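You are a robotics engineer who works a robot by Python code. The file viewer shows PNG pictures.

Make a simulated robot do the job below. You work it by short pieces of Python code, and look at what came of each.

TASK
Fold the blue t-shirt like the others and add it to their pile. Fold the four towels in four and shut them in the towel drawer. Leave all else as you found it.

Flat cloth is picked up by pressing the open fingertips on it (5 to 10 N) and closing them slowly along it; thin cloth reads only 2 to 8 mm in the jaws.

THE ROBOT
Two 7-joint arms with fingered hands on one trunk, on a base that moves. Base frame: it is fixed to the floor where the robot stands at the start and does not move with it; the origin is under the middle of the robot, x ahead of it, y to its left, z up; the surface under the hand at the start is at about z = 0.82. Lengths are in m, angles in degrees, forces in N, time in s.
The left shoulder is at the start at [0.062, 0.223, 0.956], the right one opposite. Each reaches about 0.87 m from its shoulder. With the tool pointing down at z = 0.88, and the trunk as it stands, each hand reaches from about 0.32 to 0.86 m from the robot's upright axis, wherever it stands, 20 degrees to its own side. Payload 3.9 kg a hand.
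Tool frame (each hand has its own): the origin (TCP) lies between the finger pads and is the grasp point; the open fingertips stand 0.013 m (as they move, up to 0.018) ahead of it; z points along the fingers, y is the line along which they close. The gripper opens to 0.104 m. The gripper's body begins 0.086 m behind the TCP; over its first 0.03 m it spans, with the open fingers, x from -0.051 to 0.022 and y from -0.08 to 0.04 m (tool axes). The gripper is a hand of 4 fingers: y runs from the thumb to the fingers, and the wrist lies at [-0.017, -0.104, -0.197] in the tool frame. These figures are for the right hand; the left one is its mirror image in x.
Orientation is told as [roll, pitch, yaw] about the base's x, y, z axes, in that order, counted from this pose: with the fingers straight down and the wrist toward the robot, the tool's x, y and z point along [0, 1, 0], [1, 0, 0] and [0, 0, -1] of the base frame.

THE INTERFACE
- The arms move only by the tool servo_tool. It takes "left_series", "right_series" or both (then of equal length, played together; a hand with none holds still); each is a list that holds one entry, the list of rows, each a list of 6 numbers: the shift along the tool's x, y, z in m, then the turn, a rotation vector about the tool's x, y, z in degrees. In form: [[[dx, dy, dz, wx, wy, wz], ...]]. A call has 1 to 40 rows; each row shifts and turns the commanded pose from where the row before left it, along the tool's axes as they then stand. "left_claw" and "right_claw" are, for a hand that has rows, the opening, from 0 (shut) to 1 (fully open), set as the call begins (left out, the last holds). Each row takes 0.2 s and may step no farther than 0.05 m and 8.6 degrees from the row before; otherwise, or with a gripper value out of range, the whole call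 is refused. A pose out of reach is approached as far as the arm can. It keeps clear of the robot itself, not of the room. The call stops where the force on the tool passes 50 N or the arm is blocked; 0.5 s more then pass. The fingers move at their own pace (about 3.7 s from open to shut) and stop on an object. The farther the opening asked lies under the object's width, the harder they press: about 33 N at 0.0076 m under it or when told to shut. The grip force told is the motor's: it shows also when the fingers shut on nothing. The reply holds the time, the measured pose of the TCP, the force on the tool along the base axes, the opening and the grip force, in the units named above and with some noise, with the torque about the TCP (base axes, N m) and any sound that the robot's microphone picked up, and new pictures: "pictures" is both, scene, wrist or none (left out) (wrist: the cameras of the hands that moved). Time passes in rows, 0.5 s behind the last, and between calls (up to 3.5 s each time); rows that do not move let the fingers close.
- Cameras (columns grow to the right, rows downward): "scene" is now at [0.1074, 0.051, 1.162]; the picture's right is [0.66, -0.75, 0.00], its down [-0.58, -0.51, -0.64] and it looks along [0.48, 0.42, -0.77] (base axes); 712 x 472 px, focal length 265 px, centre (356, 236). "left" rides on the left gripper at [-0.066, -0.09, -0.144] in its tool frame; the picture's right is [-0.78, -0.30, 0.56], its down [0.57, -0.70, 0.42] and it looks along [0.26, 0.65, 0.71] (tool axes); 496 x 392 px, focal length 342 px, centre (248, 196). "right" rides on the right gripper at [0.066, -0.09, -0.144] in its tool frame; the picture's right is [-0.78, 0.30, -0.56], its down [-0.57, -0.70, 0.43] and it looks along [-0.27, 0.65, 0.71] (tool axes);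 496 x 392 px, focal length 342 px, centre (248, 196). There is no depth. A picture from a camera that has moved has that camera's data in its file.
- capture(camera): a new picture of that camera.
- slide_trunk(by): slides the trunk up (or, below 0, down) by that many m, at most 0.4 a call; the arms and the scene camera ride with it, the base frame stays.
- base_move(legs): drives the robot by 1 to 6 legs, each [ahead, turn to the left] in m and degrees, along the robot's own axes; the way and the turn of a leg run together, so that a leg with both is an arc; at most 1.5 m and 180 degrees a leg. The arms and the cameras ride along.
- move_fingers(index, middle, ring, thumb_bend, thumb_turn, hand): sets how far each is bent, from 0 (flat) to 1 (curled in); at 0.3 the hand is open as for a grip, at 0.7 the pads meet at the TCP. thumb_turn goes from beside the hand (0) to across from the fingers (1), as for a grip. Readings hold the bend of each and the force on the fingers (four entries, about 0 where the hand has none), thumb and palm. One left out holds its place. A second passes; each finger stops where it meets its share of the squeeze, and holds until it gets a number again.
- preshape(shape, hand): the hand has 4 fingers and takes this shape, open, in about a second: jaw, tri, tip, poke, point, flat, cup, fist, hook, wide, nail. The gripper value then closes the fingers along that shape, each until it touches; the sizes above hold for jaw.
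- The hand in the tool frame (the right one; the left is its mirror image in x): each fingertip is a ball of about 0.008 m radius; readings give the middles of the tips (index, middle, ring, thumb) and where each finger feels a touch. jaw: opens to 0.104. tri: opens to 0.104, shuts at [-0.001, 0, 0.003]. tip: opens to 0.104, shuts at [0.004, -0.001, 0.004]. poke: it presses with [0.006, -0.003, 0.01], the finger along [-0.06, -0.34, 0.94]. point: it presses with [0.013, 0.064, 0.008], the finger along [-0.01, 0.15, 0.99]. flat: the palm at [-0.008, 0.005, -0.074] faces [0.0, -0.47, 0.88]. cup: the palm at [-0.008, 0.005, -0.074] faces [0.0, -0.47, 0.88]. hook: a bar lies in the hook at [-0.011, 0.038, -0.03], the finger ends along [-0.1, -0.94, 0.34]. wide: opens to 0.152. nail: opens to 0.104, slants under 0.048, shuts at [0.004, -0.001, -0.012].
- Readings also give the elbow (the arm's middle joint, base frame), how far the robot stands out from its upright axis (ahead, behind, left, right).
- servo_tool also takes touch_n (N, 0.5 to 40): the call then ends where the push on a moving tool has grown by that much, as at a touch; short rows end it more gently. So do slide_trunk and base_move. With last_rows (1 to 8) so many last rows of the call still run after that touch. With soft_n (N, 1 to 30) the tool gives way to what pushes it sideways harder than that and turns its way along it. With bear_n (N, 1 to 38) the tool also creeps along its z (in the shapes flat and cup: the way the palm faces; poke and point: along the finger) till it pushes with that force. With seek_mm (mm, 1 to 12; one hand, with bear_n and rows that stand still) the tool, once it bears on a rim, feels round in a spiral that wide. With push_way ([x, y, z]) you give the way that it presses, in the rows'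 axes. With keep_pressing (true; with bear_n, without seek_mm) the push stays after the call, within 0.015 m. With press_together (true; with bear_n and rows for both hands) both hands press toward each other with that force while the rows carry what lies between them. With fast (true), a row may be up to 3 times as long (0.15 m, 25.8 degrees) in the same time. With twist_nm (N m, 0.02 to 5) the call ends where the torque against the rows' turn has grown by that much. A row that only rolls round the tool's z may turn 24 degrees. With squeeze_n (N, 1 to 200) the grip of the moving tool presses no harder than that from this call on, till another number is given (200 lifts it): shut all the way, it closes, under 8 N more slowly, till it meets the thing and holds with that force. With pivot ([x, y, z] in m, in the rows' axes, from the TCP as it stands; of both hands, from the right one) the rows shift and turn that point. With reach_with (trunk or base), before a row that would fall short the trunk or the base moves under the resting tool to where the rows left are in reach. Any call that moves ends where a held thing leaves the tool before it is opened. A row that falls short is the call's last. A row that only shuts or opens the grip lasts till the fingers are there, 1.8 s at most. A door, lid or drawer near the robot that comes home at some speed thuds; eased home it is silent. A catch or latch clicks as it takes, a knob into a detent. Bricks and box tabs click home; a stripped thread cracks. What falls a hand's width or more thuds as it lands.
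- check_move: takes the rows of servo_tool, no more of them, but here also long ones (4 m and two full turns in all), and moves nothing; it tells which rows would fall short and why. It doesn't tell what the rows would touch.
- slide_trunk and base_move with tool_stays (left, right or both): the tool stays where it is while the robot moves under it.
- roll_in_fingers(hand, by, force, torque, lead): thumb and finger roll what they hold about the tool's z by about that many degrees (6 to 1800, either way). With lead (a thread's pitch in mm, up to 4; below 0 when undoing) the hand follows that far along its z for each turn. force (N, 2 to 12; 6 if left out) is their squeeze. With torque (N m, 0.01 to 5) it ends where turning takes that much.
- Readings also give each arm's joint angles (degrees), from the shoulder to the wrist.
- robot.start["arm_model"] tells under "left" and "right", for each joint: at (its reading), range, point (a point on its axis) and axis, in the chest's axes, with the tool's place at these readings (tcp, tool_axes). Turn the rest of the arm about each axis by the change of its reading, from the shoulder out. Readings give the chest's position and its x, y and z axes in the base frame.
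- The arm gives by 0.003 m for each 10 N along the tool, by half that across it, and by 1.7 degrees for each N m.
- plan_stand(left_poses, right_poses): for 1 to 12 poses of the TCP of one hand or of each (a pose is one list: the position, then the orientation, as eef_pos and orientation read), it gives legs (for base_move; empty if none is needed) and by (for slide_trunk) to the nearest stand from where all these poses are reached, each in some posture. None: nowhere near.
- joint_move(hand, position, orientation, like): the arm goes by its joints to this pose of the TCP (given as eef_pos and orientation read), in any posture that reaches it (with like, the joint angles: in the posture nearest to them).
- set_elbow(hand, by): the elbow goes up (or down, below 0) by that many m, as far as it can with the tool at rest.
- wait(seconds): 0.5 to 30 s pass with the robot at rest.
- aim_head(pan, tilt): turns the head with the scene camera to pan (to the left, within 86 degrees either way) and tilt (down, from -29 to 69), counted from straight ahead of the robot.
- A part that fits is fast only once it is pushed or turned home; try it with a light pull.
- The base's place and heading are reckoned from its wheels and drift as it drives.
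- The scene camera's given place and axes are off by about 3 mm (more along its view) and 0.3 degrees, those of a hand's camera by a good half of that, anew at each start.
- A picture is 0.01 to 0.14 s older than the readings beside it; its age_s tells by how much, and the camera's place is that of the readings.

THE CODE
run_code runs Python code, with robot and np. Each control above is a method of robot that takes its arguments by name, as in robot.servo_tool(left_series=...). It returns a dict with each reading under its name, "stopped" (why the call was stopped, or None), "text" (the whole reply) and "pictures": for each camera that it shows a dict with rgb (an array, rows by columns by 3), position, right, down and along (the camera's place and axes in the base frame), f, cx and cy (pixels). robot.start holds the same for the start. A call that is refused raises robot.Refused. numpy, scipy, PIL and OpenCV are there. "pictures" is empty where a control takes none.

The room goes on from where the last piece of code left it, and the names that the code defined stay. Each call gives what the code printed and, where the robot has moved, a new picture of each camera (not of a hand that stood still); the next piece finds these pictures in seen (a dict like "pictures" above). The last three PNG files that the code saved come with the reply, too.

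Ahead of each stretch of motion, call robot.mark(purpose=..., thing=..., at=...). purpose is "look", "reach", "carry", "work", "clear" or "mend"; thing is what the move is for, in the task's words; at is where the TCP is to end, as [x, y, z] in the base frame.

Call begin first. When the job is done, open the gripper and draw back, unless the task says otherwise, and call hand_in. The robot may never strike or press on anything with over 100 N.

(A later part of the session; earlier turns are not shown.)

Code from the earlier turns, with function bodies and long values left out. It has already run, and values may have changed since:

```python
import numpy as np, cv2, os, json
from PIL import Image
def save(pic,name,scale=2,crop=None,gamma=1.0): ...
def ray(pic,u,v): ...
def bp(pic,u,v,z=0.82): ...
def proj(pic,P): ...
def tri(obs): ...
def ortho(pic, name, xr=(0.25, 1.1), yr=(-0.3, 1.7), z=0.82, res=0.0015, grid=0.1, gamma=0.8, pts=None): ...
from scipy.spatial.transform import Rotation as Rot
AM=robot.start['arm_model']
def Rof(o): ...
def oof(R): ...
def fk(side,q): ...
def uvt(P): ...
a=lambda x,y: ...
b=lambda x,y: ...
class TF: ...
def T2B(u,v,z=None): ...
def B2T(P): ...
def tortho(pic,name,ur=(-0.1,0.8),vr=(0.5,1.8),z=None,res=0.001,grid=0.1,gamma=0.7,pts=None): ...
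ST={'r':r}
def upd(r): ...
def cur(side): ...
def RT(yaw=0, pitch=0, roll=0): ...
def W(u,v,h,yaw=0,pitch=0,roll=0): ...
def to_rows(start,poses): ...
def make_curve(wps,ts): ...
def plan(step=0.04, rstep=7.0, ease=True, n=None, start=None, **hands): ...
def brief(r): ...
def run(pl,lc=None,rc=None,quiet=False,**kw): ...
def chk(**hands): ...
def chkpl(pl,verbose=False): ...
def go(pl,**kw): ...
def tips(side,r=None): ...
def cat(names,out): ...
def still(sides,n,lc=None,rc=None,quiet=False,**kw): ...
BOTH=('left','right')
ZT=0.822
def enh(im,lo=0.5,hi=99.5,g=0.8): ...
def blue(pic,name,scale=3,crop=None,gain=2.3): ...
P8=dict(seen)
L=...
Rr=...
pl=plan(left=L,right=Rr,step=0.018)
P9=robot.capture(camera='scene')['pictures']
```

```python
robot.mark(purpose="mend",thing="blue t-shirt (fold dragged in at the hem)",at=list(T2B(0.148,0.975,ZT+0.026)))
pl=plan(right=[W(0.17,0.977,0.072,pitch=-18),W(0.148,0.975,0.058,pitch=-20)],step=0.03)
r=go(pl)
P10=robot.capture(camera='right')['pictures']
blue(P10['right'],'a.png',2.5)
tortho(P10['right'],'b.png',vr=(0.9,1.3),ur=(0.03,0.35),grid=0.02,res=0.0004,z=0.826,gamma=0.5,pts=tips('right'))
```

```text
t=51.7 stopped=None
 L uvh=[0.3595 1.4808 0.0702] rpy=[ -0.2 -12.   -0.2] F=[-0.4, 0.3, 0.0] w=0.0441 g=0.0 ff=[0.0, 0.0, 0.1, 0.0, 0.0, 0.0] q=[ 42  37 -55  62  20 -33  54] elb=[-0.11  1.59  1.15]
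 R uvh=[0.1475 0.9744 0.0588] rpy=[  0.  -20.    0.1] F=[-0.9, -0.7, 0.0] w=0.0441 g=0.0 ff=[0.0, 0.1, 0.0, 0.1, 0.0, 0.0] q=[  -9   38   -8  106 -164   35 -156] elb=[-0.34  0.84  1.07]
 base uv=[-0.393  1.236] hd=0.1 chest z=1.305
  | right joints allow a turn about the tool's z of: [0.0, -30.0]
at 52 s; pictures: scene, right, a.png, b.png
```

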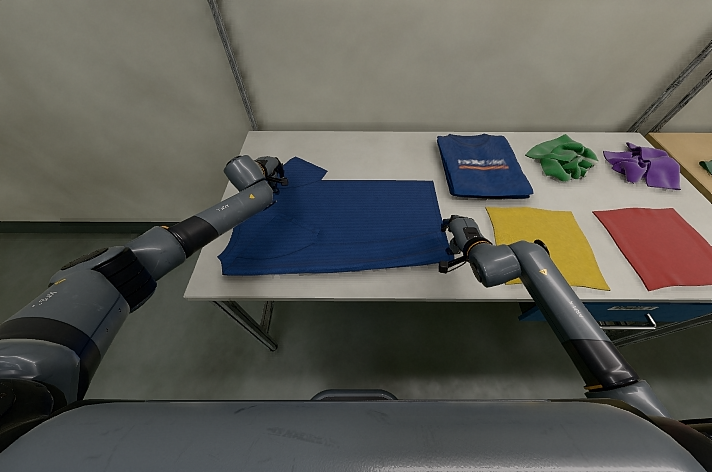

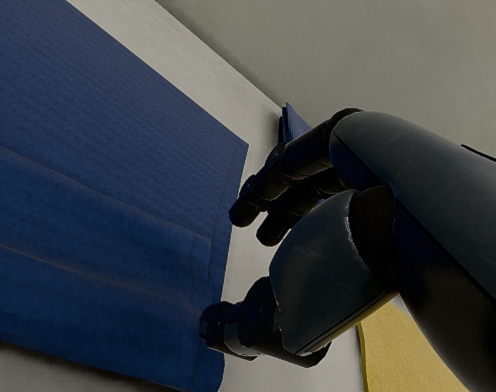

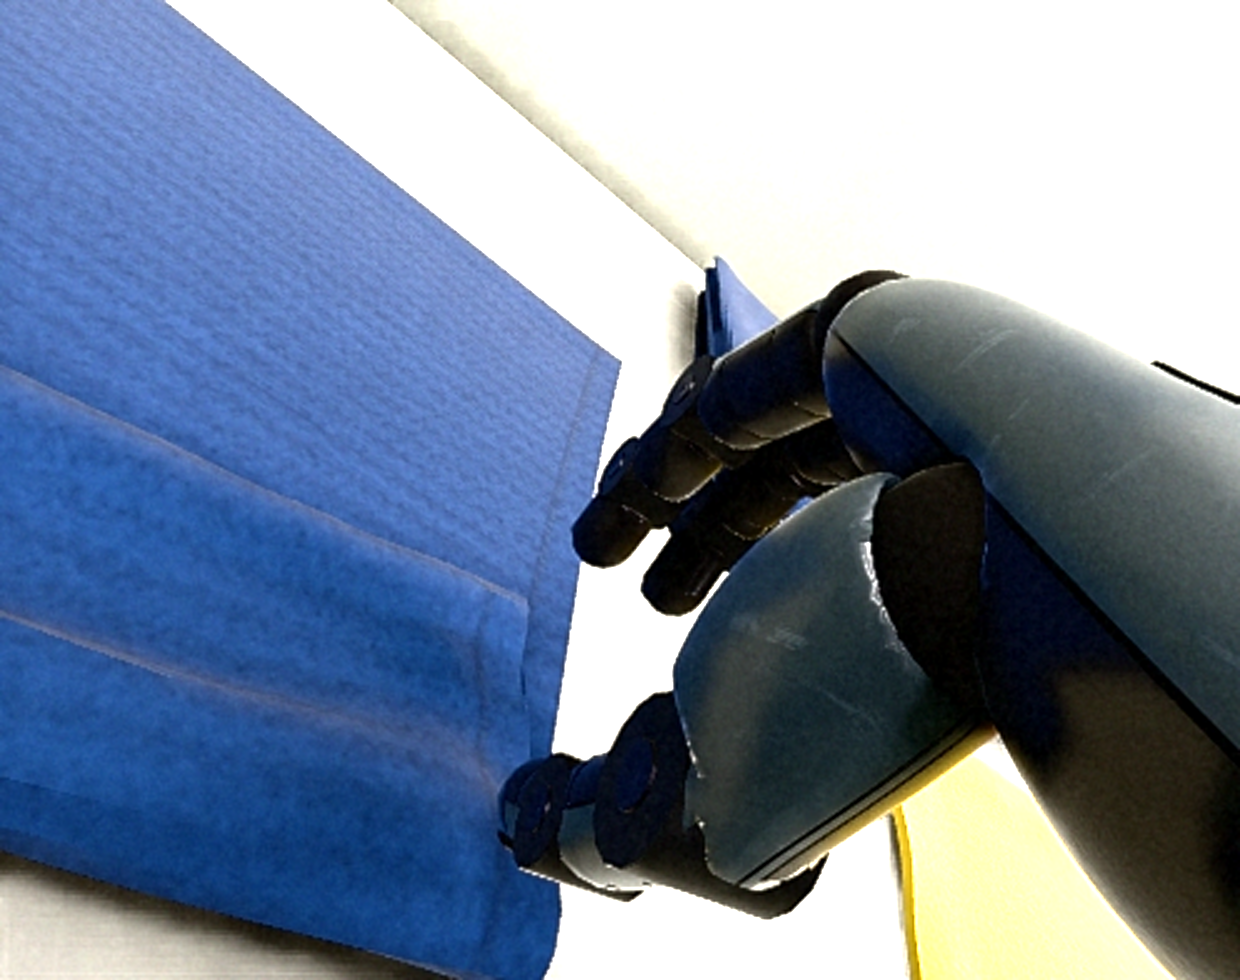

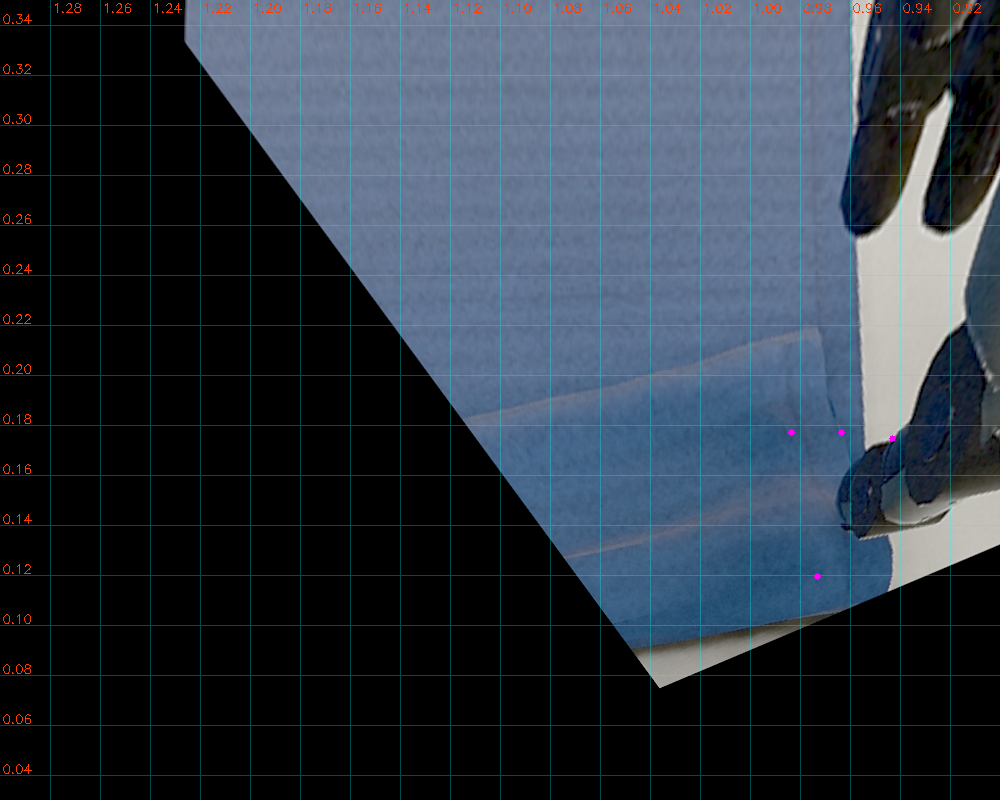

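```python
pl=plan(right=[W(0.168,0.985,0.045,pitch=-20),W(0.166,0.985,0.027,pitch=-20),W(0.122,0.982,0.0265,pitch=-20),W(0.122,0.982,0.06,pitch=-12)],step=0.014)
r=go(pl)
P10=robot.capture(camera='scene')['pictures']
tortho(P10['scene'],'a.png',vr=(0.85,1.75),ur=(-0.05,0.5),grid=0.05,res=0.0007,z=0.828,gamma=0.55)
```

```text
t=54.3 stopped=None
 L uvh=[0.3593 1.4808 0.0704] rpy=[ -0.2 -12.   -0.2] F=[-0.1, 0.1, 0.2] w=0.0441 g=0.0 ff=[0.0, 0.1, 0.1, 0.0, 0.0, 0.0] q=[ 42  37 -55  62  20 -33  54] elb=[-0.11  1.59  1.14]
 R uvh=[0.122  0.9829 0.0592] rpy=[  0.3 -11.8  -0.1] F=[-0.4, -0.4, 0.1] w=0.0441 g=0.1 ff=[0.0, 0.0, 0.0, 0.0, 0.0, 0.1] q=[  -9   38   -7  110 -159   46 -160] elb=[-0.34  0.84  1.07]
 base uv=[-0.393  1.236] hd=0.1 chest z=1.305
  | right joints allow a turn about the tool's z of: [0.0, -20.0]
at 54 s; pictures: scene, right, a.png
```

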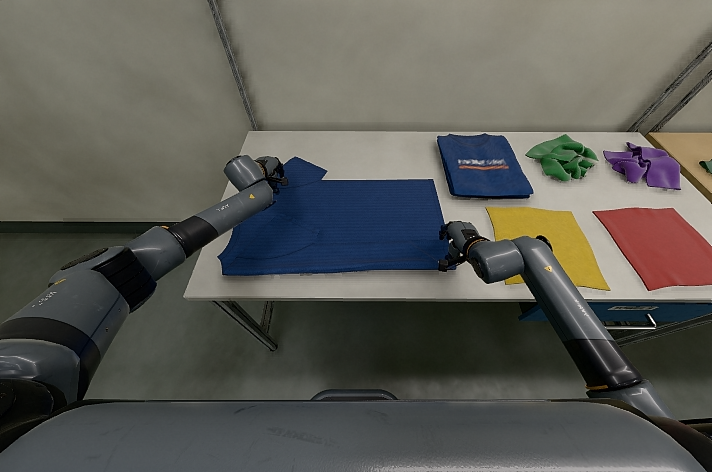

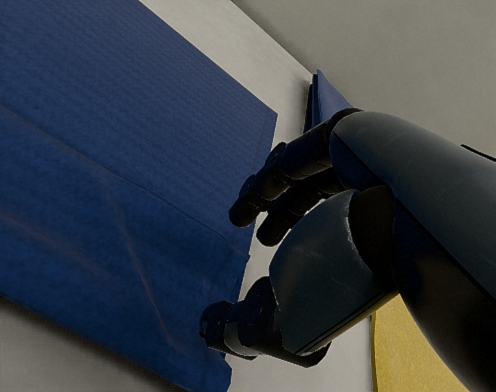

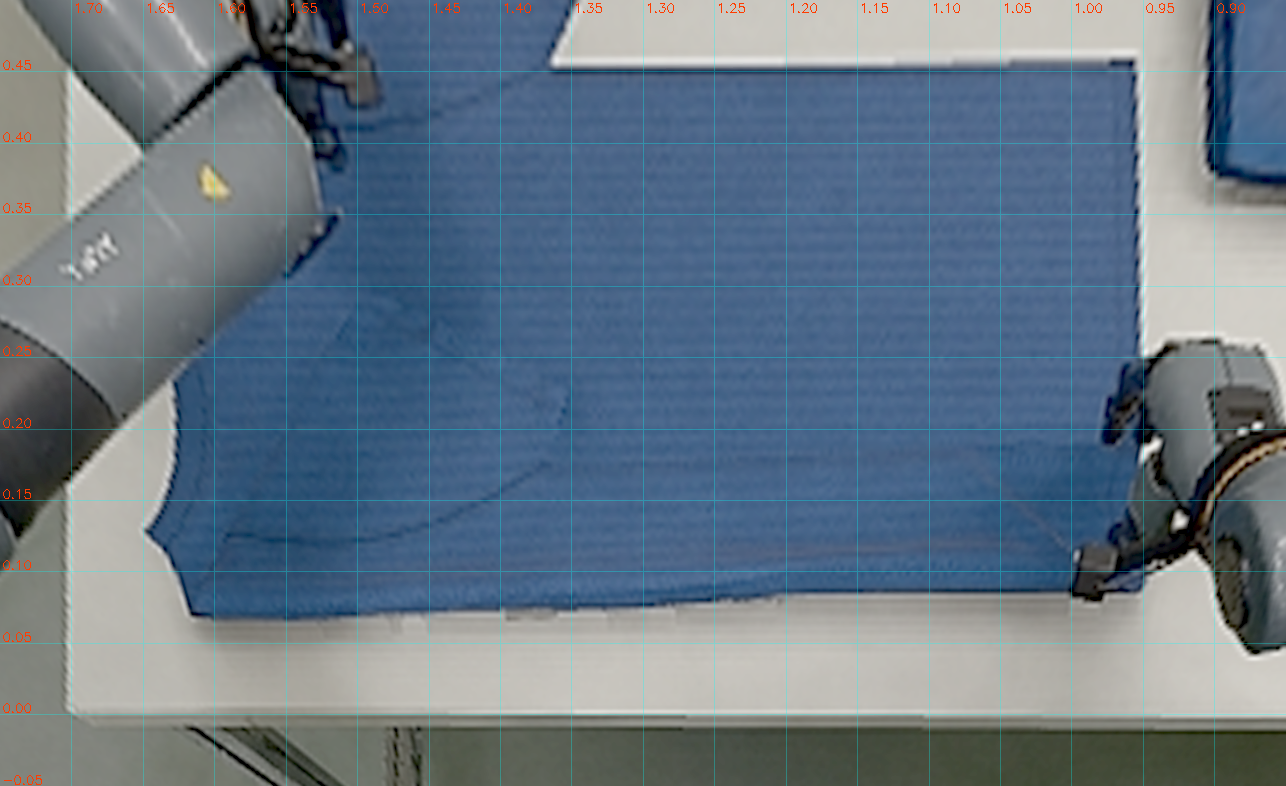

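```python
def rodr(a,t):
    K=np.array([[0,-a[2],a[1]],[a[2],0,-a[0]],[-a[1],a[0],0]]);return np.eye(3)+np.sin(t)*K+(1-np.cos(t))*K@K
KM={}
for s in BOTH:
    m=AM[s];A=np.array(m['axis']);A/=np.linalg.norm(A,axis=1)[:,None]
    U_,_,V_=np.linalg.svd(np.array(m['tool_axes']).T)
    KM[s]=dict(A=A,P=np.array(m['point']),at=np.radians(m['at']),lo=np.radians(np.array(m['range'])[:,0]),hi=np.radians(np.array(m['range'])[:,1]),tcp=np.array(m['tcp']),R=U_@V_)
def fkj(s,q):
    k=KM[s];R=np.eye(3);t=np.zeros(3);ax=[];pt=[]
    for i in range(7):
        ax.append(R@k['A'][i]);pt.append(R@k['P'][i]+t)
        Ri=rodr(k['A'][i],q[i]-k['at'][i]);t=t+R@(k['P'][i]-Ri@k['P'][i]);R=R@Ri
    p=R@k['tcp']+t;ax=np.array(ax);pt=np.array(pt)
    J=np.vstack([np.cross(ax,p-pt).T,ax.T])
    return p,R@k['R'],J,pt
def ik(s,p,R,q0,it=60,null=0.15):
    k=KM[s];q=np.array(q0,float);mid=(k['lo']+k['hi'])/2;half=(k['hi']-k['lo'])/2
    for n in range(it):
        pc,Rc,J,pt=fkj(s,q)
        e=np.r_[p-pc,0.3*Rot.from_matrix(R@Rc.T).as_rotvec()];J=J.copy();J[3:]*=0.3
        x=(q-mid)/half
        g=-null*np.sign(x)*np.abs(x)**5 if n<it-12 else np.zeros(7)
        free=np.ones(7,bool)
        for _ in range(3):
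            Jf=J*free;Ji=Jf.T@np.linalg.inv(Jf@Jf.T+1e-4*np.eye(6))
            dq=Ji@e+(np.eye(7)-Ji@Jf)@(g*free)
            hit=((q>=k['hi']-1e-6)&(dq>0))|((q<=k['lo']+1e-6)&(dq<0))
            if not (hit&free).any(): break
            free&=~hit
        m=np.abs(dq).max()
        if m>0.25: dq*=0.25/m
        q=np.clip(q+dq,k['lo'],k['hi'])
        if np.linalg.norm(e)<3e-4 and m<4e-3: break
    pc,Rc,J,pt=fkj(s,q)
    return q,np.linalg.norm(np.r_[p-pc,0.3*Rot.from_matrix(R@Rc.T).as_rotvec()]),pt
def chest(u,v,hd,z):
    return T2B(u,v,z),Rot.from_euler('z',hd+np.degrees(TF.th),degrees=True).as_matrix()
def track(s,wps,stand,q0,verbose=False,sub=3):
    cp,cR=chest(*stand);q=np.radians(q0);out=[];prev=None
    for w in wps:
        seq=[w] if prev is None else [make_curve([prev,w],[0,1])(t) for t in np.arange(1,sub+1)/sub]
        worst=0
        for p,R in seq:
            q,e,pt=ik(s,cR.T@(p-cp),cR.T@R,q);worst=max(worst,e)
        mg=np.degrees(np.minimum(q-KM[s]['lo'],KM[s]['hi']-q))
        out.append((worst,mg.min(),int(mg.argmin())+1,np.round(np.degrees(q)).astype(int),np.round(B2T(cR@pt[3]+cp),2)))
        prev=w
    if verbose:
        for o in out: print('  %s err %.4f margin %.0f (j%d) q=%s elb=%s'%(s[0],*o))
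    return out
qL=ST['r']['left_joint angles'];qR=ST['r']['right_joint angles']
Lw=[W(0.545,1.475,0.05),W(0.545,1.475,0.01),W(0.45,1.475,0.11,pitch=-5),W(0.34,1.475,0.165,pitch=-12),W(0.24,1.475,0.11,pitch=-22),W(0.16,1.475,0.03,pitch=-30),W(0.10,1.475,0.04,pitch=0)]
Rw=[W(0.425,0.985,0.05),W(0.425,0.985,0.01),W(0.39,0.985,0.05,pitch=-5),W(0.34,0.985,0.075,pitch=-12),W(0.30,0.985,0.055,pitch=-22),W(0.275,0.985,0.025,pitch=-30),W(0.22,0.985,0.04,pitch=0)]
for stand in [(-0.19,1.236,0,1.30),(-0.20,1.236,0,1.26),(-0.22,1.236,0,1.22)]:
    print(stand);track('left',Lw,stand,qL,True);track('right',Rw,stand,qR,True);track('right',Rw[:1],stand,qL,True)
```

```text
(-0.19, 1.236, 0, 1.3)
  l err 0.0000 margin 58 (j4) q=[ 48  37 -59  60  39 -42  44] elb=[0.11 1.58 1.16]
  l err 0.0000 margin 49 (j4) q=[ 48  32 -61  51  38 -36  43] elb=[0.12 1.56 1.15]
  l err 0.0000 margin 45 (j4) q=[ 32  56 -52  99  24 -52  60] elb=[0.03 1.67 1.17]
  l err 0.0000 margin 16 (j4) q=[ 12  72 -43 128   9 -55  74] elb=[-0.06  1.73  1.2 ]
  l err 0.0000 margin 14 (j4) q=[-18  70 -40 130 -35 -46  95] elb=[-0.16  1.72  1.18]
  l err 0.0000 margin 30 (j4) q=[-31  61 -41 114 -79 -42 125] elb=[-0.22  1.7   1.16]
  l err 0.0000 margin 8 (j4) q=[-28  76 -46 136 -26 -49  90] elb=[-0.19  1.73  1.22]
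  r err 0.0000 margin 35 (j5) q=[  54   63  -76   82 -129   36 -129] elb=[0.08 0.8  1.25]
  r err 0.0000 margin 34 (j5) q=[  61   59  -90   76 -130   29 -120] elb=[0.1  0.82 1.25]
  r err 0.0001 margin 18 (j5) q=[  58   69  -85   95 -146   36 -106] elb=[0.07 0.78 1.27]
  r err 0.0001 margin 3 (j5) q=[  27   75  -53  113 -161   43 -108] elb=[-0.01  0.75  1.23]
  r err 0.0003 margin 0 (j5) q=[ -22   27   -2  115 -164   32 -168] elb=[-0.2   0.88  1.05]
  r err 0.0048 margin 0 (j5) q=[ -28   25   -3  110 -164   13 -172] elb=[-0.24  0.9   1.06]
  r err 0.0003 margin 9 (j5) q=[   1   75  -34  123 -155   49 -120] elb=[-0.09  0.74  1.21]
  r err 0.0000 margin 49 (j4) q=[ 28  54 -53  95  25 -49  57] elb=[0.02 0.81 1.15]
(-0.2, 1.236, 0, 1.26)
  l err 0.0000 margin 62 (j4) q=[ 51  40 -58  64  42 -46  43] elb=[0.11 1.59 1.14]
  l err 0.0000 margin 54 (j4) q=[ 50  35 -60  56  41 -41  42] elb=[0.11 1.57 1.12]
  l err 0.0000 margin 42 (j4) q=[ 36  59 -51 102  29 -55  58] elb=[0.03 1.68 1.15]
  l err 0.0000 margin 13 (j4) q=[ 17  77 -42 131  16 -57  74] elb=[-0.06  1.73  1.19]
  l err 0.0000 margin 8 (j4) q=[-14  77 -38 136 -28 -49  95] elb=[-0.15  1.74  1.18]
  l err 0.0000 margin 22 (j4) q=[-31  66 -40 122 -71 -44 119] elb=[-0.23  1.71  1.14]
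  l err 0.0001 margin 0 (j4) q=[-28  84 -42 144 -20 -52  91] elb=[-0.18  1.74  1.22]
  r err 0.0000 margin 40 (j7) q=[  56   66  -73   84 -124   40 -132] elb=[0.07 0.79 1.22]
  r err 0.0000 margin 40 (j5) q=[  65   62  -91   79 -124   31 -124] elb=[0.09 0.81 1.23]
  r err 0.0000 margin 25 (j5) q=[  64   72  -87   97 -139   36 -110] elb=[0.06 0.78 1.26]
  r err 0.0001 margin 9 (j5) q=[  40   81  -62  115 -155   44 -105] elb=[-0.01  0.75  1.24]
  r err 0.0003 margin 0 (j5) q=[ -19   34   -2  120 -164   39 -161] elb=[-0.2   0.85  1.03]
  r err 0.0012 margin 0 (j5) q=[ -28   24   -1  116 -164   20 -172] elb=[-0.25  0.9   1.02]
  r err 0.0003 margin 16 (j5) q=[   6   81  -35  126 -148   50 -118] elb=[-0.09  0.73  1.2 ]
  r err 0.0000 margin 46 (j4) q=[ 31  56 -52  98  30 -53  56] elb=[0.02 0.8  1.13]
(-0.22, 1.236, 0, 1.22)
  l err 0.0000 margin 59 (j4) q=[ 55  40 -58  61  47 -49  39] elb=[0.1  1.58 1.12]
  l err 0.0000 margin 53 (j4) q=[ 54  36 -60  55  46 -44  39] elb=[0.1  1.57 1.1 ]
  l err 0.0000 margin 43 (j4) q=[ 42  60 -51 101  36 -57  56] elb=[0.03 1.67 1.13]
  l err 0.0000 margin 13 (j4) q=[ 25  79 -42 131  25 -59  72] elb=[-0.06  1.73  1.17]
  l err 0.0000 margin 4 (j4) q=[ -8  84 -38 140 -18 -52  95] elb=[-0.15  1.74  1.17]
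  l err 0.0000 margin 15 (j4) q=[-28  73 -40 129 -61 -47 115] elb=[-0.22  1.73  1.13]
  l err 0.0316 margin 0 (j4) q=[-40  85 -24 144 -13 -45  87] elb=[-0.22  1.74  1.2 ]
  r err 0.0000 margin 34 (j7) q=[  59   67  -72   83 -118   42 -138] elb=[0.05 0.79 1.19]
  r err 0.0000 margin 42 (j7) q=[  69   63  -91   78 -117   33 -130] elb=[0.08 0.81 1.21]
  r err 0.0000 margin 34 (j5) q=[  71   74  -90   96 -130   36 -116] elb=[0.04 0.78 1.24]
  r err 0.0001 margin 17 (j5) q=[  56   84  -74  115 -147   43 -105] elb=[-0.01  0.75  1.24]
  r err 0.0002 margin 0 (j5) q=[ -10   52   -8  122 -164   45 -140] elb=[-0.16  0.79  1.04]
  r err 0.0003 margin 0 (j5) q=[ -25   26    1  121 -164   28 -170] elb=[-0.25  0.89  0.97]
  r err 0.0002 margin 17 (j4) q=[  16   87  -38  127 -140   51 -118] elb=[-0.09  0.73  1.2 ]
  r err 0.0000 margin 46 (j4) q=[ 36  57 -51  98  35 -56  53] elb=[0.02 0.8  1.1 ]
at 54 s; pictures: none, as the robot has not moved
```

```python
def stand_now():
    r=ST['r'];c=B2T(np.array(r['chest position']));return (c[0],c[1],r['robot x, y, heading'][2]-np.degrees(TF.th),c[2])
def jpath(s,q0,q1,stand=None,n=10):
    cp,cR=chest(*(stand or stand_now()))
    for t in np.linspace(0,1,n+1):
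        q=np.radians(np.array(q0)*(1-t)+np.array(q1)*t);p,R,J,pt=fkj(s,q)
        P=B2T(cR@p+cp)-[0,0,ZT];cam=B2T(cR@(p+R@np.array([0.066 if s=='right' else -0.066,-0.09,-0.144]))+cp)-[0,0,ZT]
        print('%.1f'%t,np.round(P,3),np.round(oof(cR@R),0),'cam',np.round(cam,2))
tgt=W(0.245,0.985,0.13)
o=track('right',[tgt],stand_now(),qL,True)
qT=o[0][3]
jpath('right',qR,qT)
o=track('left',Lw,(-0.215,1.236,0,1.304),qL,True);o=track('right',Rw,(-0.215,1.236,0,1.304),qT,True)
```

```text
r err 0.0000 margin 45 (j4) q=[ 35  58 -51  99  34 -56  54] elb=[-0.16  0.8   1.19]
0.0 [0.123 0.984 0.06 ] [  0. -12.   3.] cam [0.   1.05 0.18]
0.1 [0.144 1.082 0.125] [ 37.  -9. -11.] cam [0.03 1.08 0.26]
0.2 [0.159 1.139 0.21 ] [ 70.   8. -18.] cam [0.05 1.06 0.33]
0.3 [0.181 1.151 0.292] [102.  31. -13.] cam [0.08 1.02 0.37]
0.4 [0.213 1.127 0.347] [146.  50.  12.] cam [0.11 0.98 0.36]
0.5 [0.252 1.085 0.364] [-154.   48.   53.] cam [0.13 0.95 0.33]
0.6 [0.286 1.042 0.343] [-113.   28.   72.] cam [0.14 0.96 0.28]
0.7 [0.306 1.009 0.294] [-84.   5.  70.] cam [0.13 0.98 0.25]
0.8 [0.305 0.989 0.233] [-54. -11.  54.] cam [0.12 1.01 0.25]
0.9 [0.284 0.982 0.176] [-24. -13.  29.] cam [0.13 1.04 0.26]
1.0 [0.247 0.983 0.13 ] [-1. -0.  3.] cam [0.16 1.05 0.27]
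  l err 0.0000 margin 45 (j4) q=[ 53  31 -61  47  45 -38  38] elb=[0.11 1.55 1.17]
  l err 0.0000 margin 30 (j4) q=[ 54  23 -63  32  49 -31  32] elb=[0.12 1.51 1.16]
  l err 0.0000 margin 51 (j4) q=[ 36  53 -54  93  26 -50  58] elb=[0.03 1.66 1.17]
  l err 0.0000 margin 21 (j4) q=[ 17  70 -46 123  11 -54  73] elb=[-0.06  1.72  1.2 ]
  l err 0.0000 margin 18 (j4) q=[-12  68 -42 126 -32 -46  93] elb=[-0.17  1.72  1.18]
  l err 0.0000 margin 32 (j4) q=[-28  58 -40 112 -77 -39 122] elb=[-0.24  1.69  1.15]
  l err 0.0000 margin 10 (j4) q=[-24  73 -46 134 -20 -49  85] elb=[-0.21  1.73  1.21]
  r err 0.0000 margin 56 (j4) q=[ 32  51 -55  88  27 -47  55] elb=[0.02 0.82 1.15]
  r err 0.0000 margin 62 (j4) q=[ 31  47 -56  82  24 -43  56] elb=[0.02 0.83 1.13]
  r err 0.0000 margin 47 (j4) q=[ 23  54 -52  97  15 -46  63] elb=[-0.03  0.8   1.14]
  r err 0.0000 margin 34 (j4) q=[ 10  59 -46 110  -1 -45  72] elb=[-0.08  0.78  1.14]
  r err 0.0000 margin 35 (j4) q=[ -6  53 -39 109 -30 -36  84] elb=[-0.15  0.79  1.11]
  r err 0.0000 margin 44 (j4) q=[-18  40 -29 100 -63 -24 101] elb=[-0.21  0.84  1.08]
  r err 0.0000 margin 21 (j4) q=[ -4  65 -44 123   2 -51  70] elb=[-0.14  0.76  1.16]
at 54 s; pictures: none, as the robot has not moved
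```

```python
robot.mark(purpose="reach",thing="blue t-shirt (far sleeve and hem corner)",at=list(T2B(0.425,0.985,ZT+0.012)))
r=upd(robot.base_move(legs=[[0.18,0]]));brief(r)
P11=r['pictures']
tgt=W(0.42,0.99,0.075)
o=track('right',[tgt],stand_now(),qL,True)
try:
    r=upd(robot.joint_move(hand='right',position=[float(x) for x in tgt[0]],orientation=[float(x) for x in oof(tgt[1])],like=[float(x) for x in o[0][3]]));brief(r)
except robot.Refused as e: print('refused',e)
```

```text
t=56.2 stopped=None
 L uvh=[0.547  1.4804 0.0691] rpy=[ -0.2 -11.9  -0.3] F=[0.6, 0.0, -0.5] w=0.0441 g=0.0 ff=[0.0, 0.0, 0.1, 0.1, 0.0, 0.0] q=[ 42  37 -55  62  20 -33  55] elb=[0.08 1.59 1.15]
 R uvh=[0.3095 0.9833 0.0591] rpy=[  0.3 -11.7  -0.1] F=[-0.3, -0.5, -0.2] w=0.0441 g=0.1 ff=[0.1, 0.0, 0.1, 0.0, 0.1, 0.1] q=[  -9   38   -7  110 -159   46 -160] elb=[-0.15  0.84  1.07]
 base uv=[-0.21   1.236] hd=0.0 chest z=1.304
  r err 0.0000 margin 48 (j4) q=[ 30  54 -53  96  28 -51  56] elb=[0.01 0.81 1.16]
t=60.9 stopped=None
 L uvh=[0.5455 1.4804 0.0703] rpy=[ -0.2 -12.   -0.3] F=[-0.5, 0.1, 0.1] w=0.0441 g=0.2 ff=[0.0, 0.0, 0.0, 0.0, 0.1, 0.1] q=[ 42  37 -55  62  20 -33  55] elb=[0.08 1.59 1.15]
 R uvh=[0.4199 0.9904 0.0744] rpy=[0.1 0.  0.1] F=[-0.2, -0.6, -0.2] w=0.0441 g=0.1 ff=[0.0, 0.1, 0.1, 0.0, 0.0, 0.0] q=[ 30  53 -51  95  28 -52  54] elb=[0.01 0.81 1.15]
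 base uv=[-0.21   1.236] hd=0.0 chest z=1.304
at 61 s; pictures: scene, right, left
```

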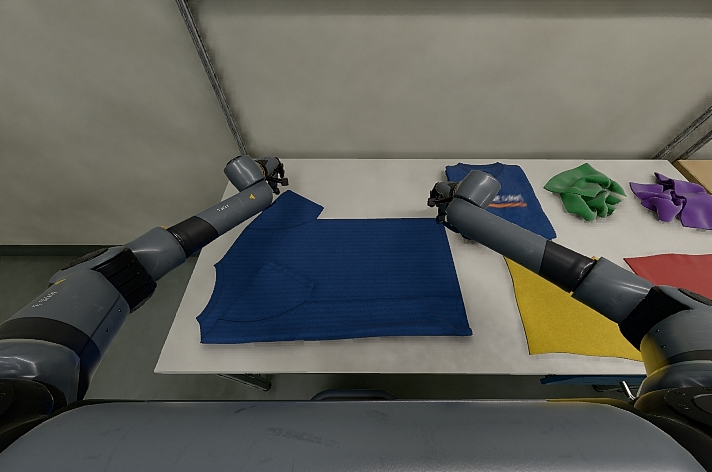

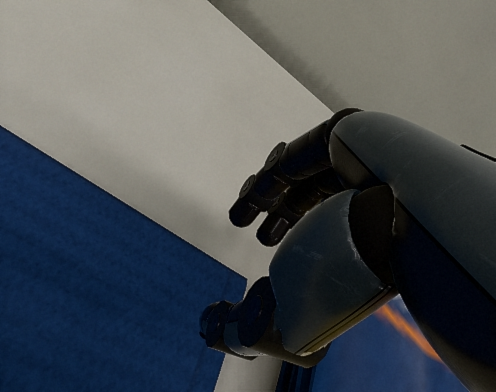

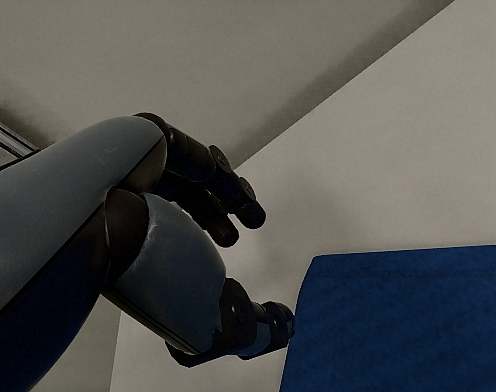

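```python
P12=dict(seen)
def both_ortho(P,cl,cr,half=0.12,z=0.825,name='b.png',gamma=0.6):
    ims=[]
    for s,c in (('left',cl),('right',cr)):
        if c is None: continue
        tortho(P[s],'/tmp/t_%s.png'%s,ur=(c[0]-half,c[0]+half),vr=(c[1]-half,c[1]+half),res=half/300,grid=0.02,pts=tips(s),z=z,gamma=gamma);ims.append('/tmp/t_%s.png'%s)
    cat(ims,name)
tortho(P12['scene'],'a.png',vr=(0.85,1.75),ur=(-0.05,0.65),grid=0.05,res=0.0007,z=0.828,gamma=0.55)
both_ortho(P12,(0.53,1.46),(0.42,1.0))
```

```text
at 61 s; pictures: t_left.png, t_right.png, b.png
```

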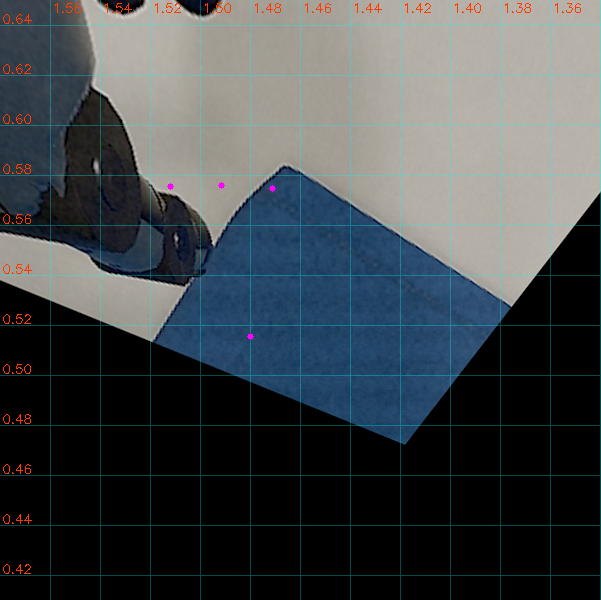

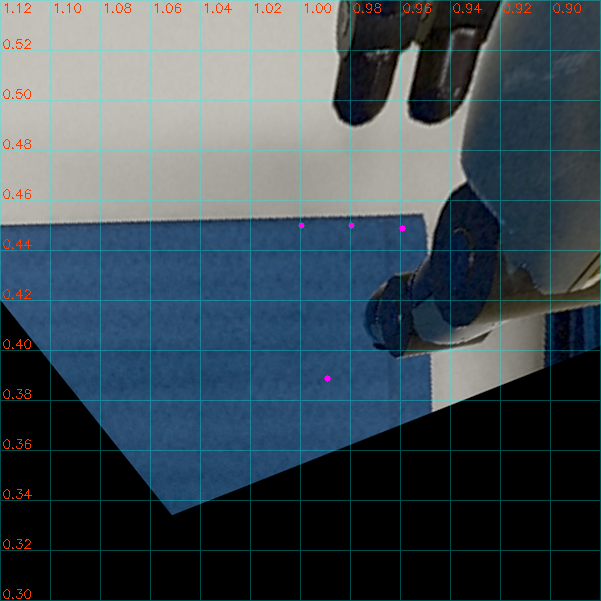

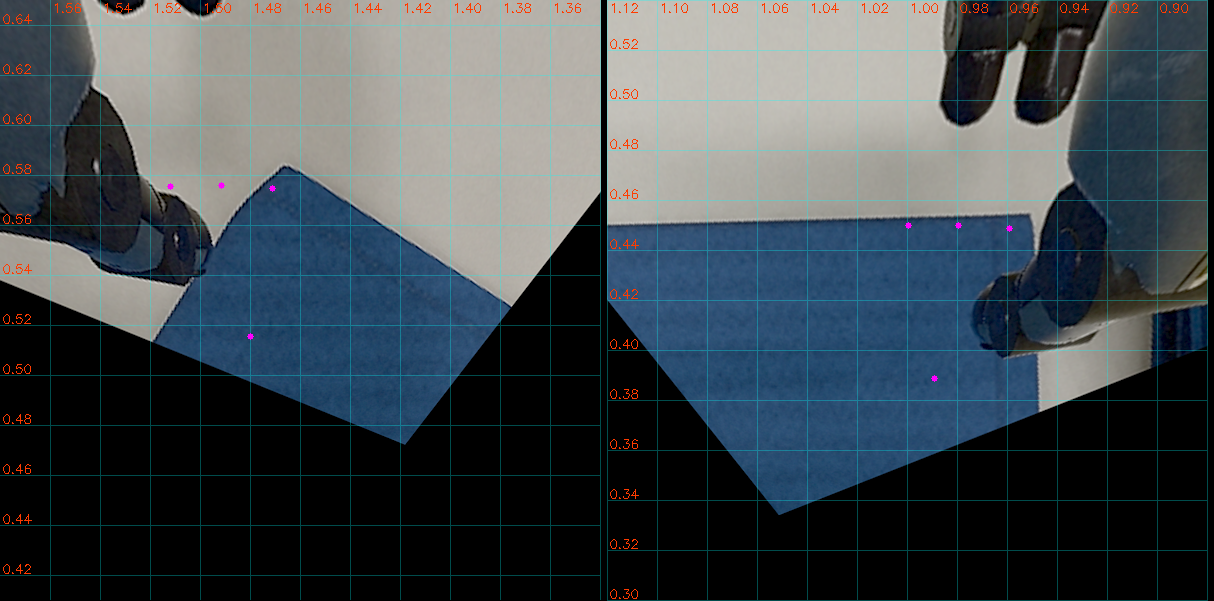

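```python
def press_pinch(sides,bear=6,nb=6,nc=7):
    r=still(sides,nb,bear_n=bear,quiet=True)
    for k in range(3):
        if all(r[s+'_ft_force'][2]>0.6*bear for s in sides): break
        r=still(sides,3,bear_n=bear,quiet=True)
    brief(r)
    for s in sides: print(s,np.round(tips(s),4))
    r=still(sides,nc,lc=0 if 'left' in sides else None,rc=0 if 'right' in sides else None,bear_n=bear)
    return r
pl=plan(left=[W(0.549,1.464,0.035),W(0.549,1.463,0.018)],right=[W(0.427,0.976,0.035),W(0.428,0.975,0.014)],step=0.015)
r=go(pl,lc=0.30,rc=0.30)
r=press_pinch(BOTH)
```

```text
t=62.8 stopped=None
 L uvh=[0.5494 1.4632 0.0182] rpy=[-0.2 -0.3 -0.2] F=[-0.3, 0.3, 0.3] w=0.0297 g=0.1 ff=[0.1, 0.0, 0.1, 0.1, 0.0, 0.0] q=[ 52  25 -61  39  43 -34  37] elb=[0.12 1.52 1.16]
 R uvh=[0.428  0.9741 0.0146] rpy=[ 0.   0.  -0.3] F=[-0.4, -0.7, 0.4] w=0.0312 g=0.1 ff=[0.0, 0.0, 0.0, 0.0, 0.0, 0.0] q=[ 28  47 -52  83  24 -44  53] elb=[0.01 0.83 1.13]
 base uv=[-0.21   1.236] hd=0.0 chest z=1.304
  | left joints allow a turn about the tool's z of: [10.0, -30.0]
  | right joints allow a turn about the tool's z of: [110.0, -30.0]
t=64.5 stopped=None
 L uvh=[0.5484 1.4626 0.0069] rpy=[-0.2 -0.3 -0.3] F=[-0.8, 0.3, 4.7] w=0.0342 g=1.3 ff=[0.1, 0.0, 0.0, 0.0, 0.0, 0.1] q=[ 54  21 -61  32  46 -31  34] elb=[0.12 1.5  1.16]
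 R uvh=[0.4283 0.9748 0.0095] rpy=[ 0.1 -0.1 -0.3] F=[-0.6, -1.6, 7.5] w=0.0300 g=0.0 ff=[0.0, 0.1, 0.1, 0.0, 0.1, 0.1] q=[ 29  46 -53  82  24 -43  53] elb=[0.01 0.83 1.13]
 base uv=[-0.21   1.236] hd=0.0 chest z=1.305
  | left joints allow a turn about the tool's z of: [0.0, -20.0]
  | right joints allow a turn about the tool's z of: [100.0, -30.0]
left [[0.5724 1.4535 0.8256]
 [0.5721 1.4732 0.8247]
 [0.5733 1.4948 0.8289]
 [0.5234 1.4625 0.8269]]
right [[0.4516 0.9838 0.828 ]
 [0.4512 0.964  0.8269]
 [0.4526 0.9421 0.8307]
 [0.4043 0.975  0.8278]]
t=67.6 stopped=None
 L uvh=[0.5499 1.4627 0.0063] rpy=[-0.3 -0.6 -0.3] F=[0.0, 0.1, 5.9] w=0.0030 g=32.3 ff=[0.0, 0.1, 0.1, 0.0, 0.0, 0.0] q=[ 54  21 -62  31  46 -30  33] elb=[0.12 1.5  1.16]
 R uvh=[0.4279 0.9753 0.0096] rpy=[ 0.  -0.4 -0.2] F=[-1.1, -0.2, 6.4] w=0.0000 g=32.8 ff=[0.1, 0.0, 0.1, 0.0, 0.0, 0.0] q=[ 28  46 -53  82  23 -43  53] elb=[0.01 0.84 1.13]
 base uv=[-0.21   1.236] hd=0.0 chest z=1.305
  | left joints allow a turn about the tool's z of: [0.0, -20.0]
  | right joints allow a turn about the tool's z of: [100.0, -30.0]
at 68 s; pictures: scene, right, left
```

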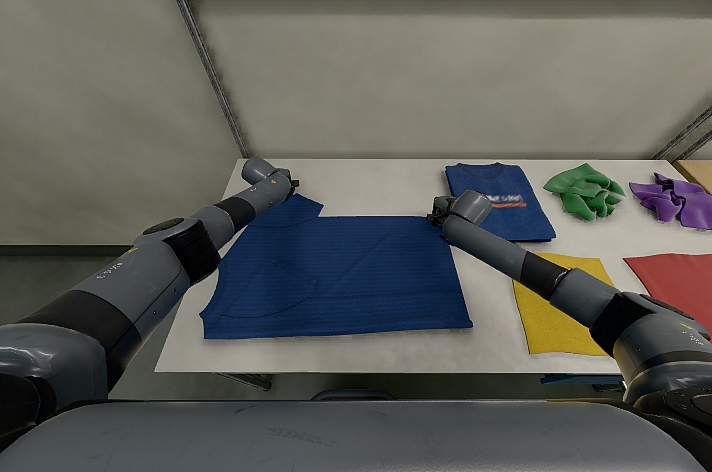

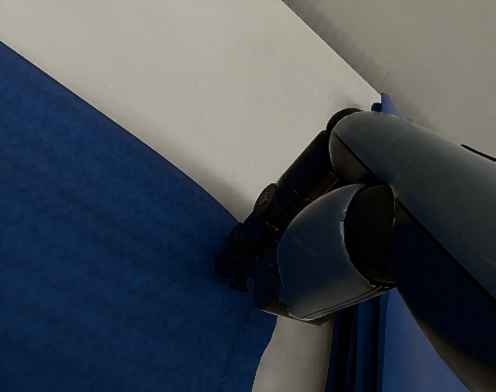

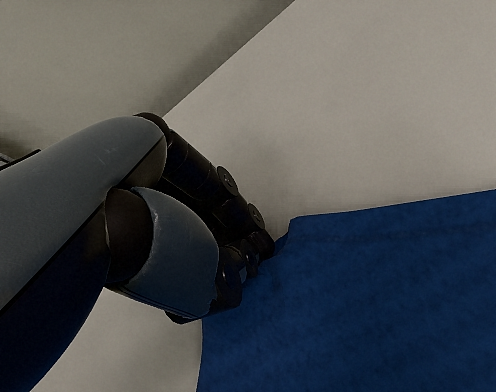

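```python
P13=dict(seen)
def cat(ims,out):
    ims=[np.array(Image.open(n).convert('RGB')) if isinstance(n,str) else n for n in ims];h=max(i.shape[0] for i in ims)
    Image.fromarray(np.hstack([np.pad(i,((0,h-i.shape[0]),(0,6),(0,0))) for i in ims])).save(out)
import io
def tor(pic,**k):
    b=io.BytesIO();b.name='x.bmp';tortho(pic,b,**k);b.seek(0);return np.array(Image.open(b).convert('RGB'))
def both_ortho(P,cl,cr,half=0.12,z=0.825,name='b.png',gamma=0.6):
    cat([tor(P[s],ur=(c[0]-half,c[0]+half),vr=(c[1]-half,c[1]+half),res=half/300,grid=0.02,pts=tips(s),z=z,gamma=gamma) for s,c in (('left',cl),('right',cr)) if c is not None],name)
def zoom(pic,crop=None,scale=3,gamma=0.55):
    im=np.asarray(pic['rgb'])
    if crop is not None: x0,y0,x1,y1=crop; im=im[y0:y1,x0:x1]
    im=cv2.resize(im.astype(np.uint8),None,fx=scale,fy=scale,interpolation=cv2.INTER_CUBIC)
    return (255*(im/255.)**gamma).astype(np.uint8)
tortho(P13['scene'],'a.png',vr=(0.85,1.75),ur=(-0.05,0.65),grid=0.05,res=0.0007,z=0.828,gamma=0.55)
cat([zoom(P13['left'],(170,170,380,360),3.3,0.45),zoom(P13['right'],(120,170,330,360),3.3,0.45)],'b.png')
```

```text
at 68 s; pictures: a.png, b.png
```

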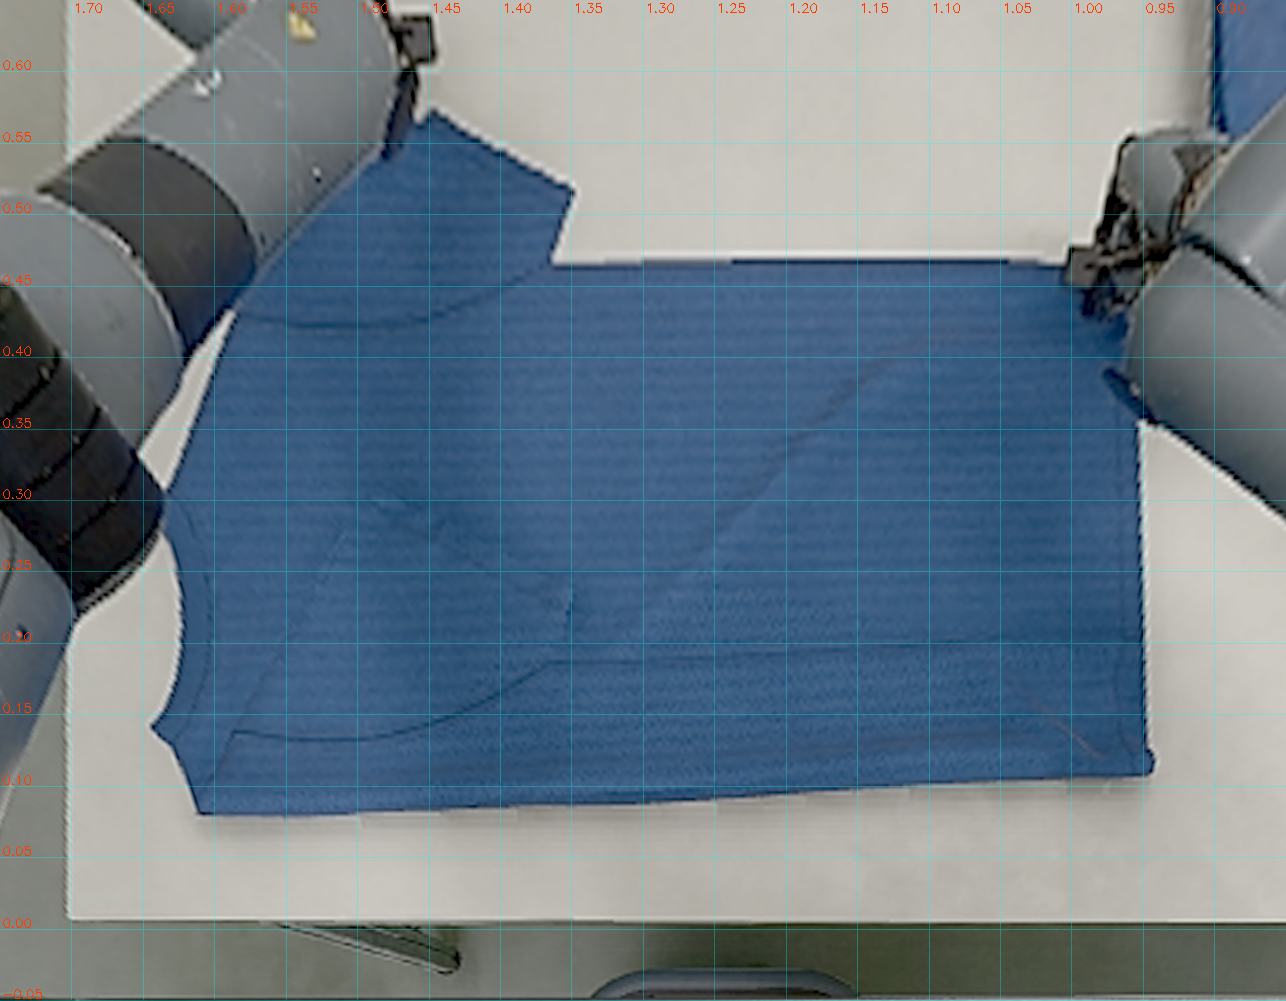

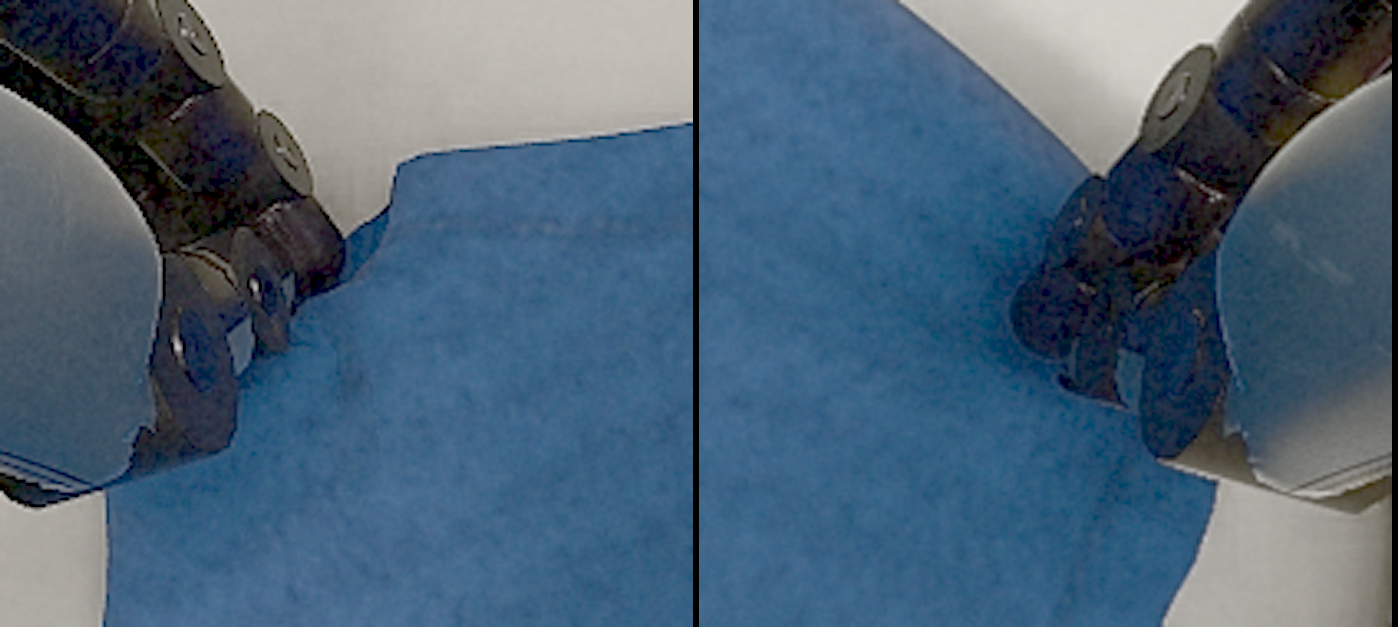

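```python
robot.mark(purpose="work",thing="blue t-shirt (fold far side in)",at=list(T2B(0.31,0.975,ZT+0.025)))
pl=plan(left=[W(0.525,1.463,0.055,pitch=-3)],right=[W(0.417,0.975,0.04,pitch=-3)],step=0.014)
r=go(pl)
```

```text
t=69.0 stopped=stopped in row 5 (left hand): the held thing left the tool; the commanded pose is now the measured one
 L uvh=[0.5302 1.4629 0.0395] rpy=[ 0.  -1.9  0. ] F=[-0.2, 0.0, -0.1] w=0.0000 g=3.5 ff=[0.0, 0.1, 0.1, 0.0, 0.0, 0.0] q=[ 46  33 -58  57  33 -40  46] elb=[0.09 1.57 1.15]
 R uvh=[0.4197 0.9745 0.0295] rpy=[-0.1 -1.8 -0.2] F=[-0.7, -0.8, 0.3] w=0.0000 g=24.8 ff=[0.1, 0.0, 0.0, 0.0, 0.0, 0.0] q=[ 26  49 -51  88  21 -44  55] elb=[-0.    0.82  1.13]
 base uv=[-0.21   1.236] hd=0.0 chest z=1.304
  | left joints allow a turn about the tool's z of: [20.0, -60.0]
  | right joints allow a turn about the tool's z of: [120.0, -30.0]
  | stopped in row 5 (left hand): the held thing left the tool; the commanded pose is now the measured one
at 69 s; pictures: scene, right, left
```

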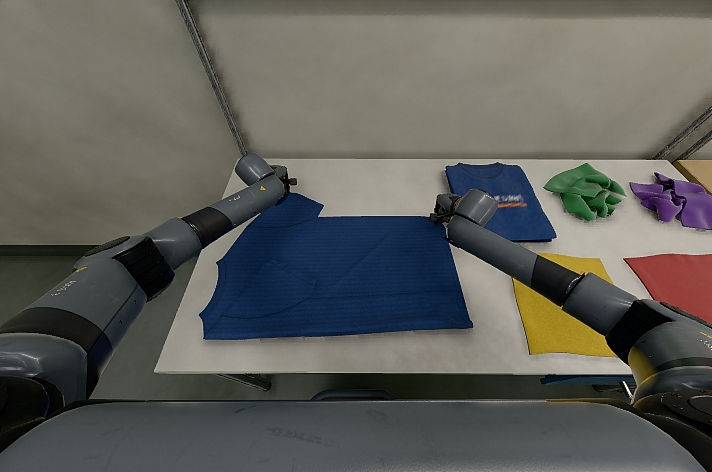

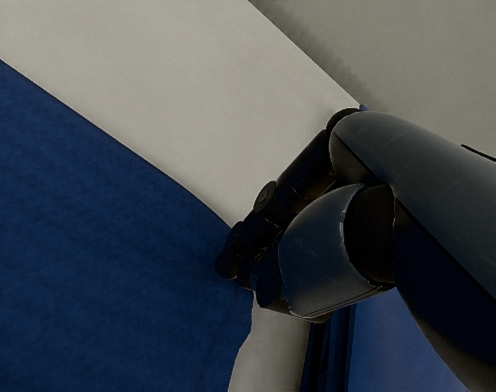

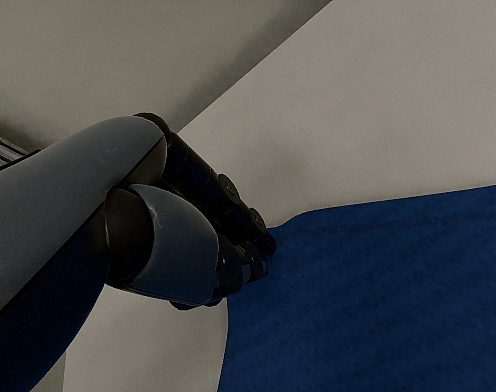

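```python
P14=dict(seen)
cat([zoom(P13['scene'],(230,150,350,250),5,0.5),zoom(P14['scene'],(230,150,350,250),5,0.5)],'a.png')
cat([zoom(P14['left'],(170,170,380,360),3.3,0.45),zoom(P14['right'],(120,170,330,360),3.3,0.45)],'b.png')
cat([zoom(P13['scene'],(380,170,500,270),5,0.5),zoom(P14['scene'],(380,170,500,270),5,0.5)],'c.png')
print(r['left_fingertips'],r['right_fingertips'],r['left_bend'],r['right_bend'])
```

```text
[[-0.0081, 0.0102, 0.0051], [0.0113, 0.0034, 0.0047], [0.0292, -0.0002, 0.0013], [0.0001, 0.0015, 0.0014]] [[0.0057, -0.0024, 0.0017], [-0.0115, 0.0059, 0.006], [-0.0295, 0.0024, 0.0004], [-0.0046, -0.0002, -0.0003]] [0.64, 0.71, 0.72, 0.7, 1.0] [0.72, 0.69, 0.71, 0.73, 1.0]
at 69 s; pictures: a.png, b.png, c.png
```

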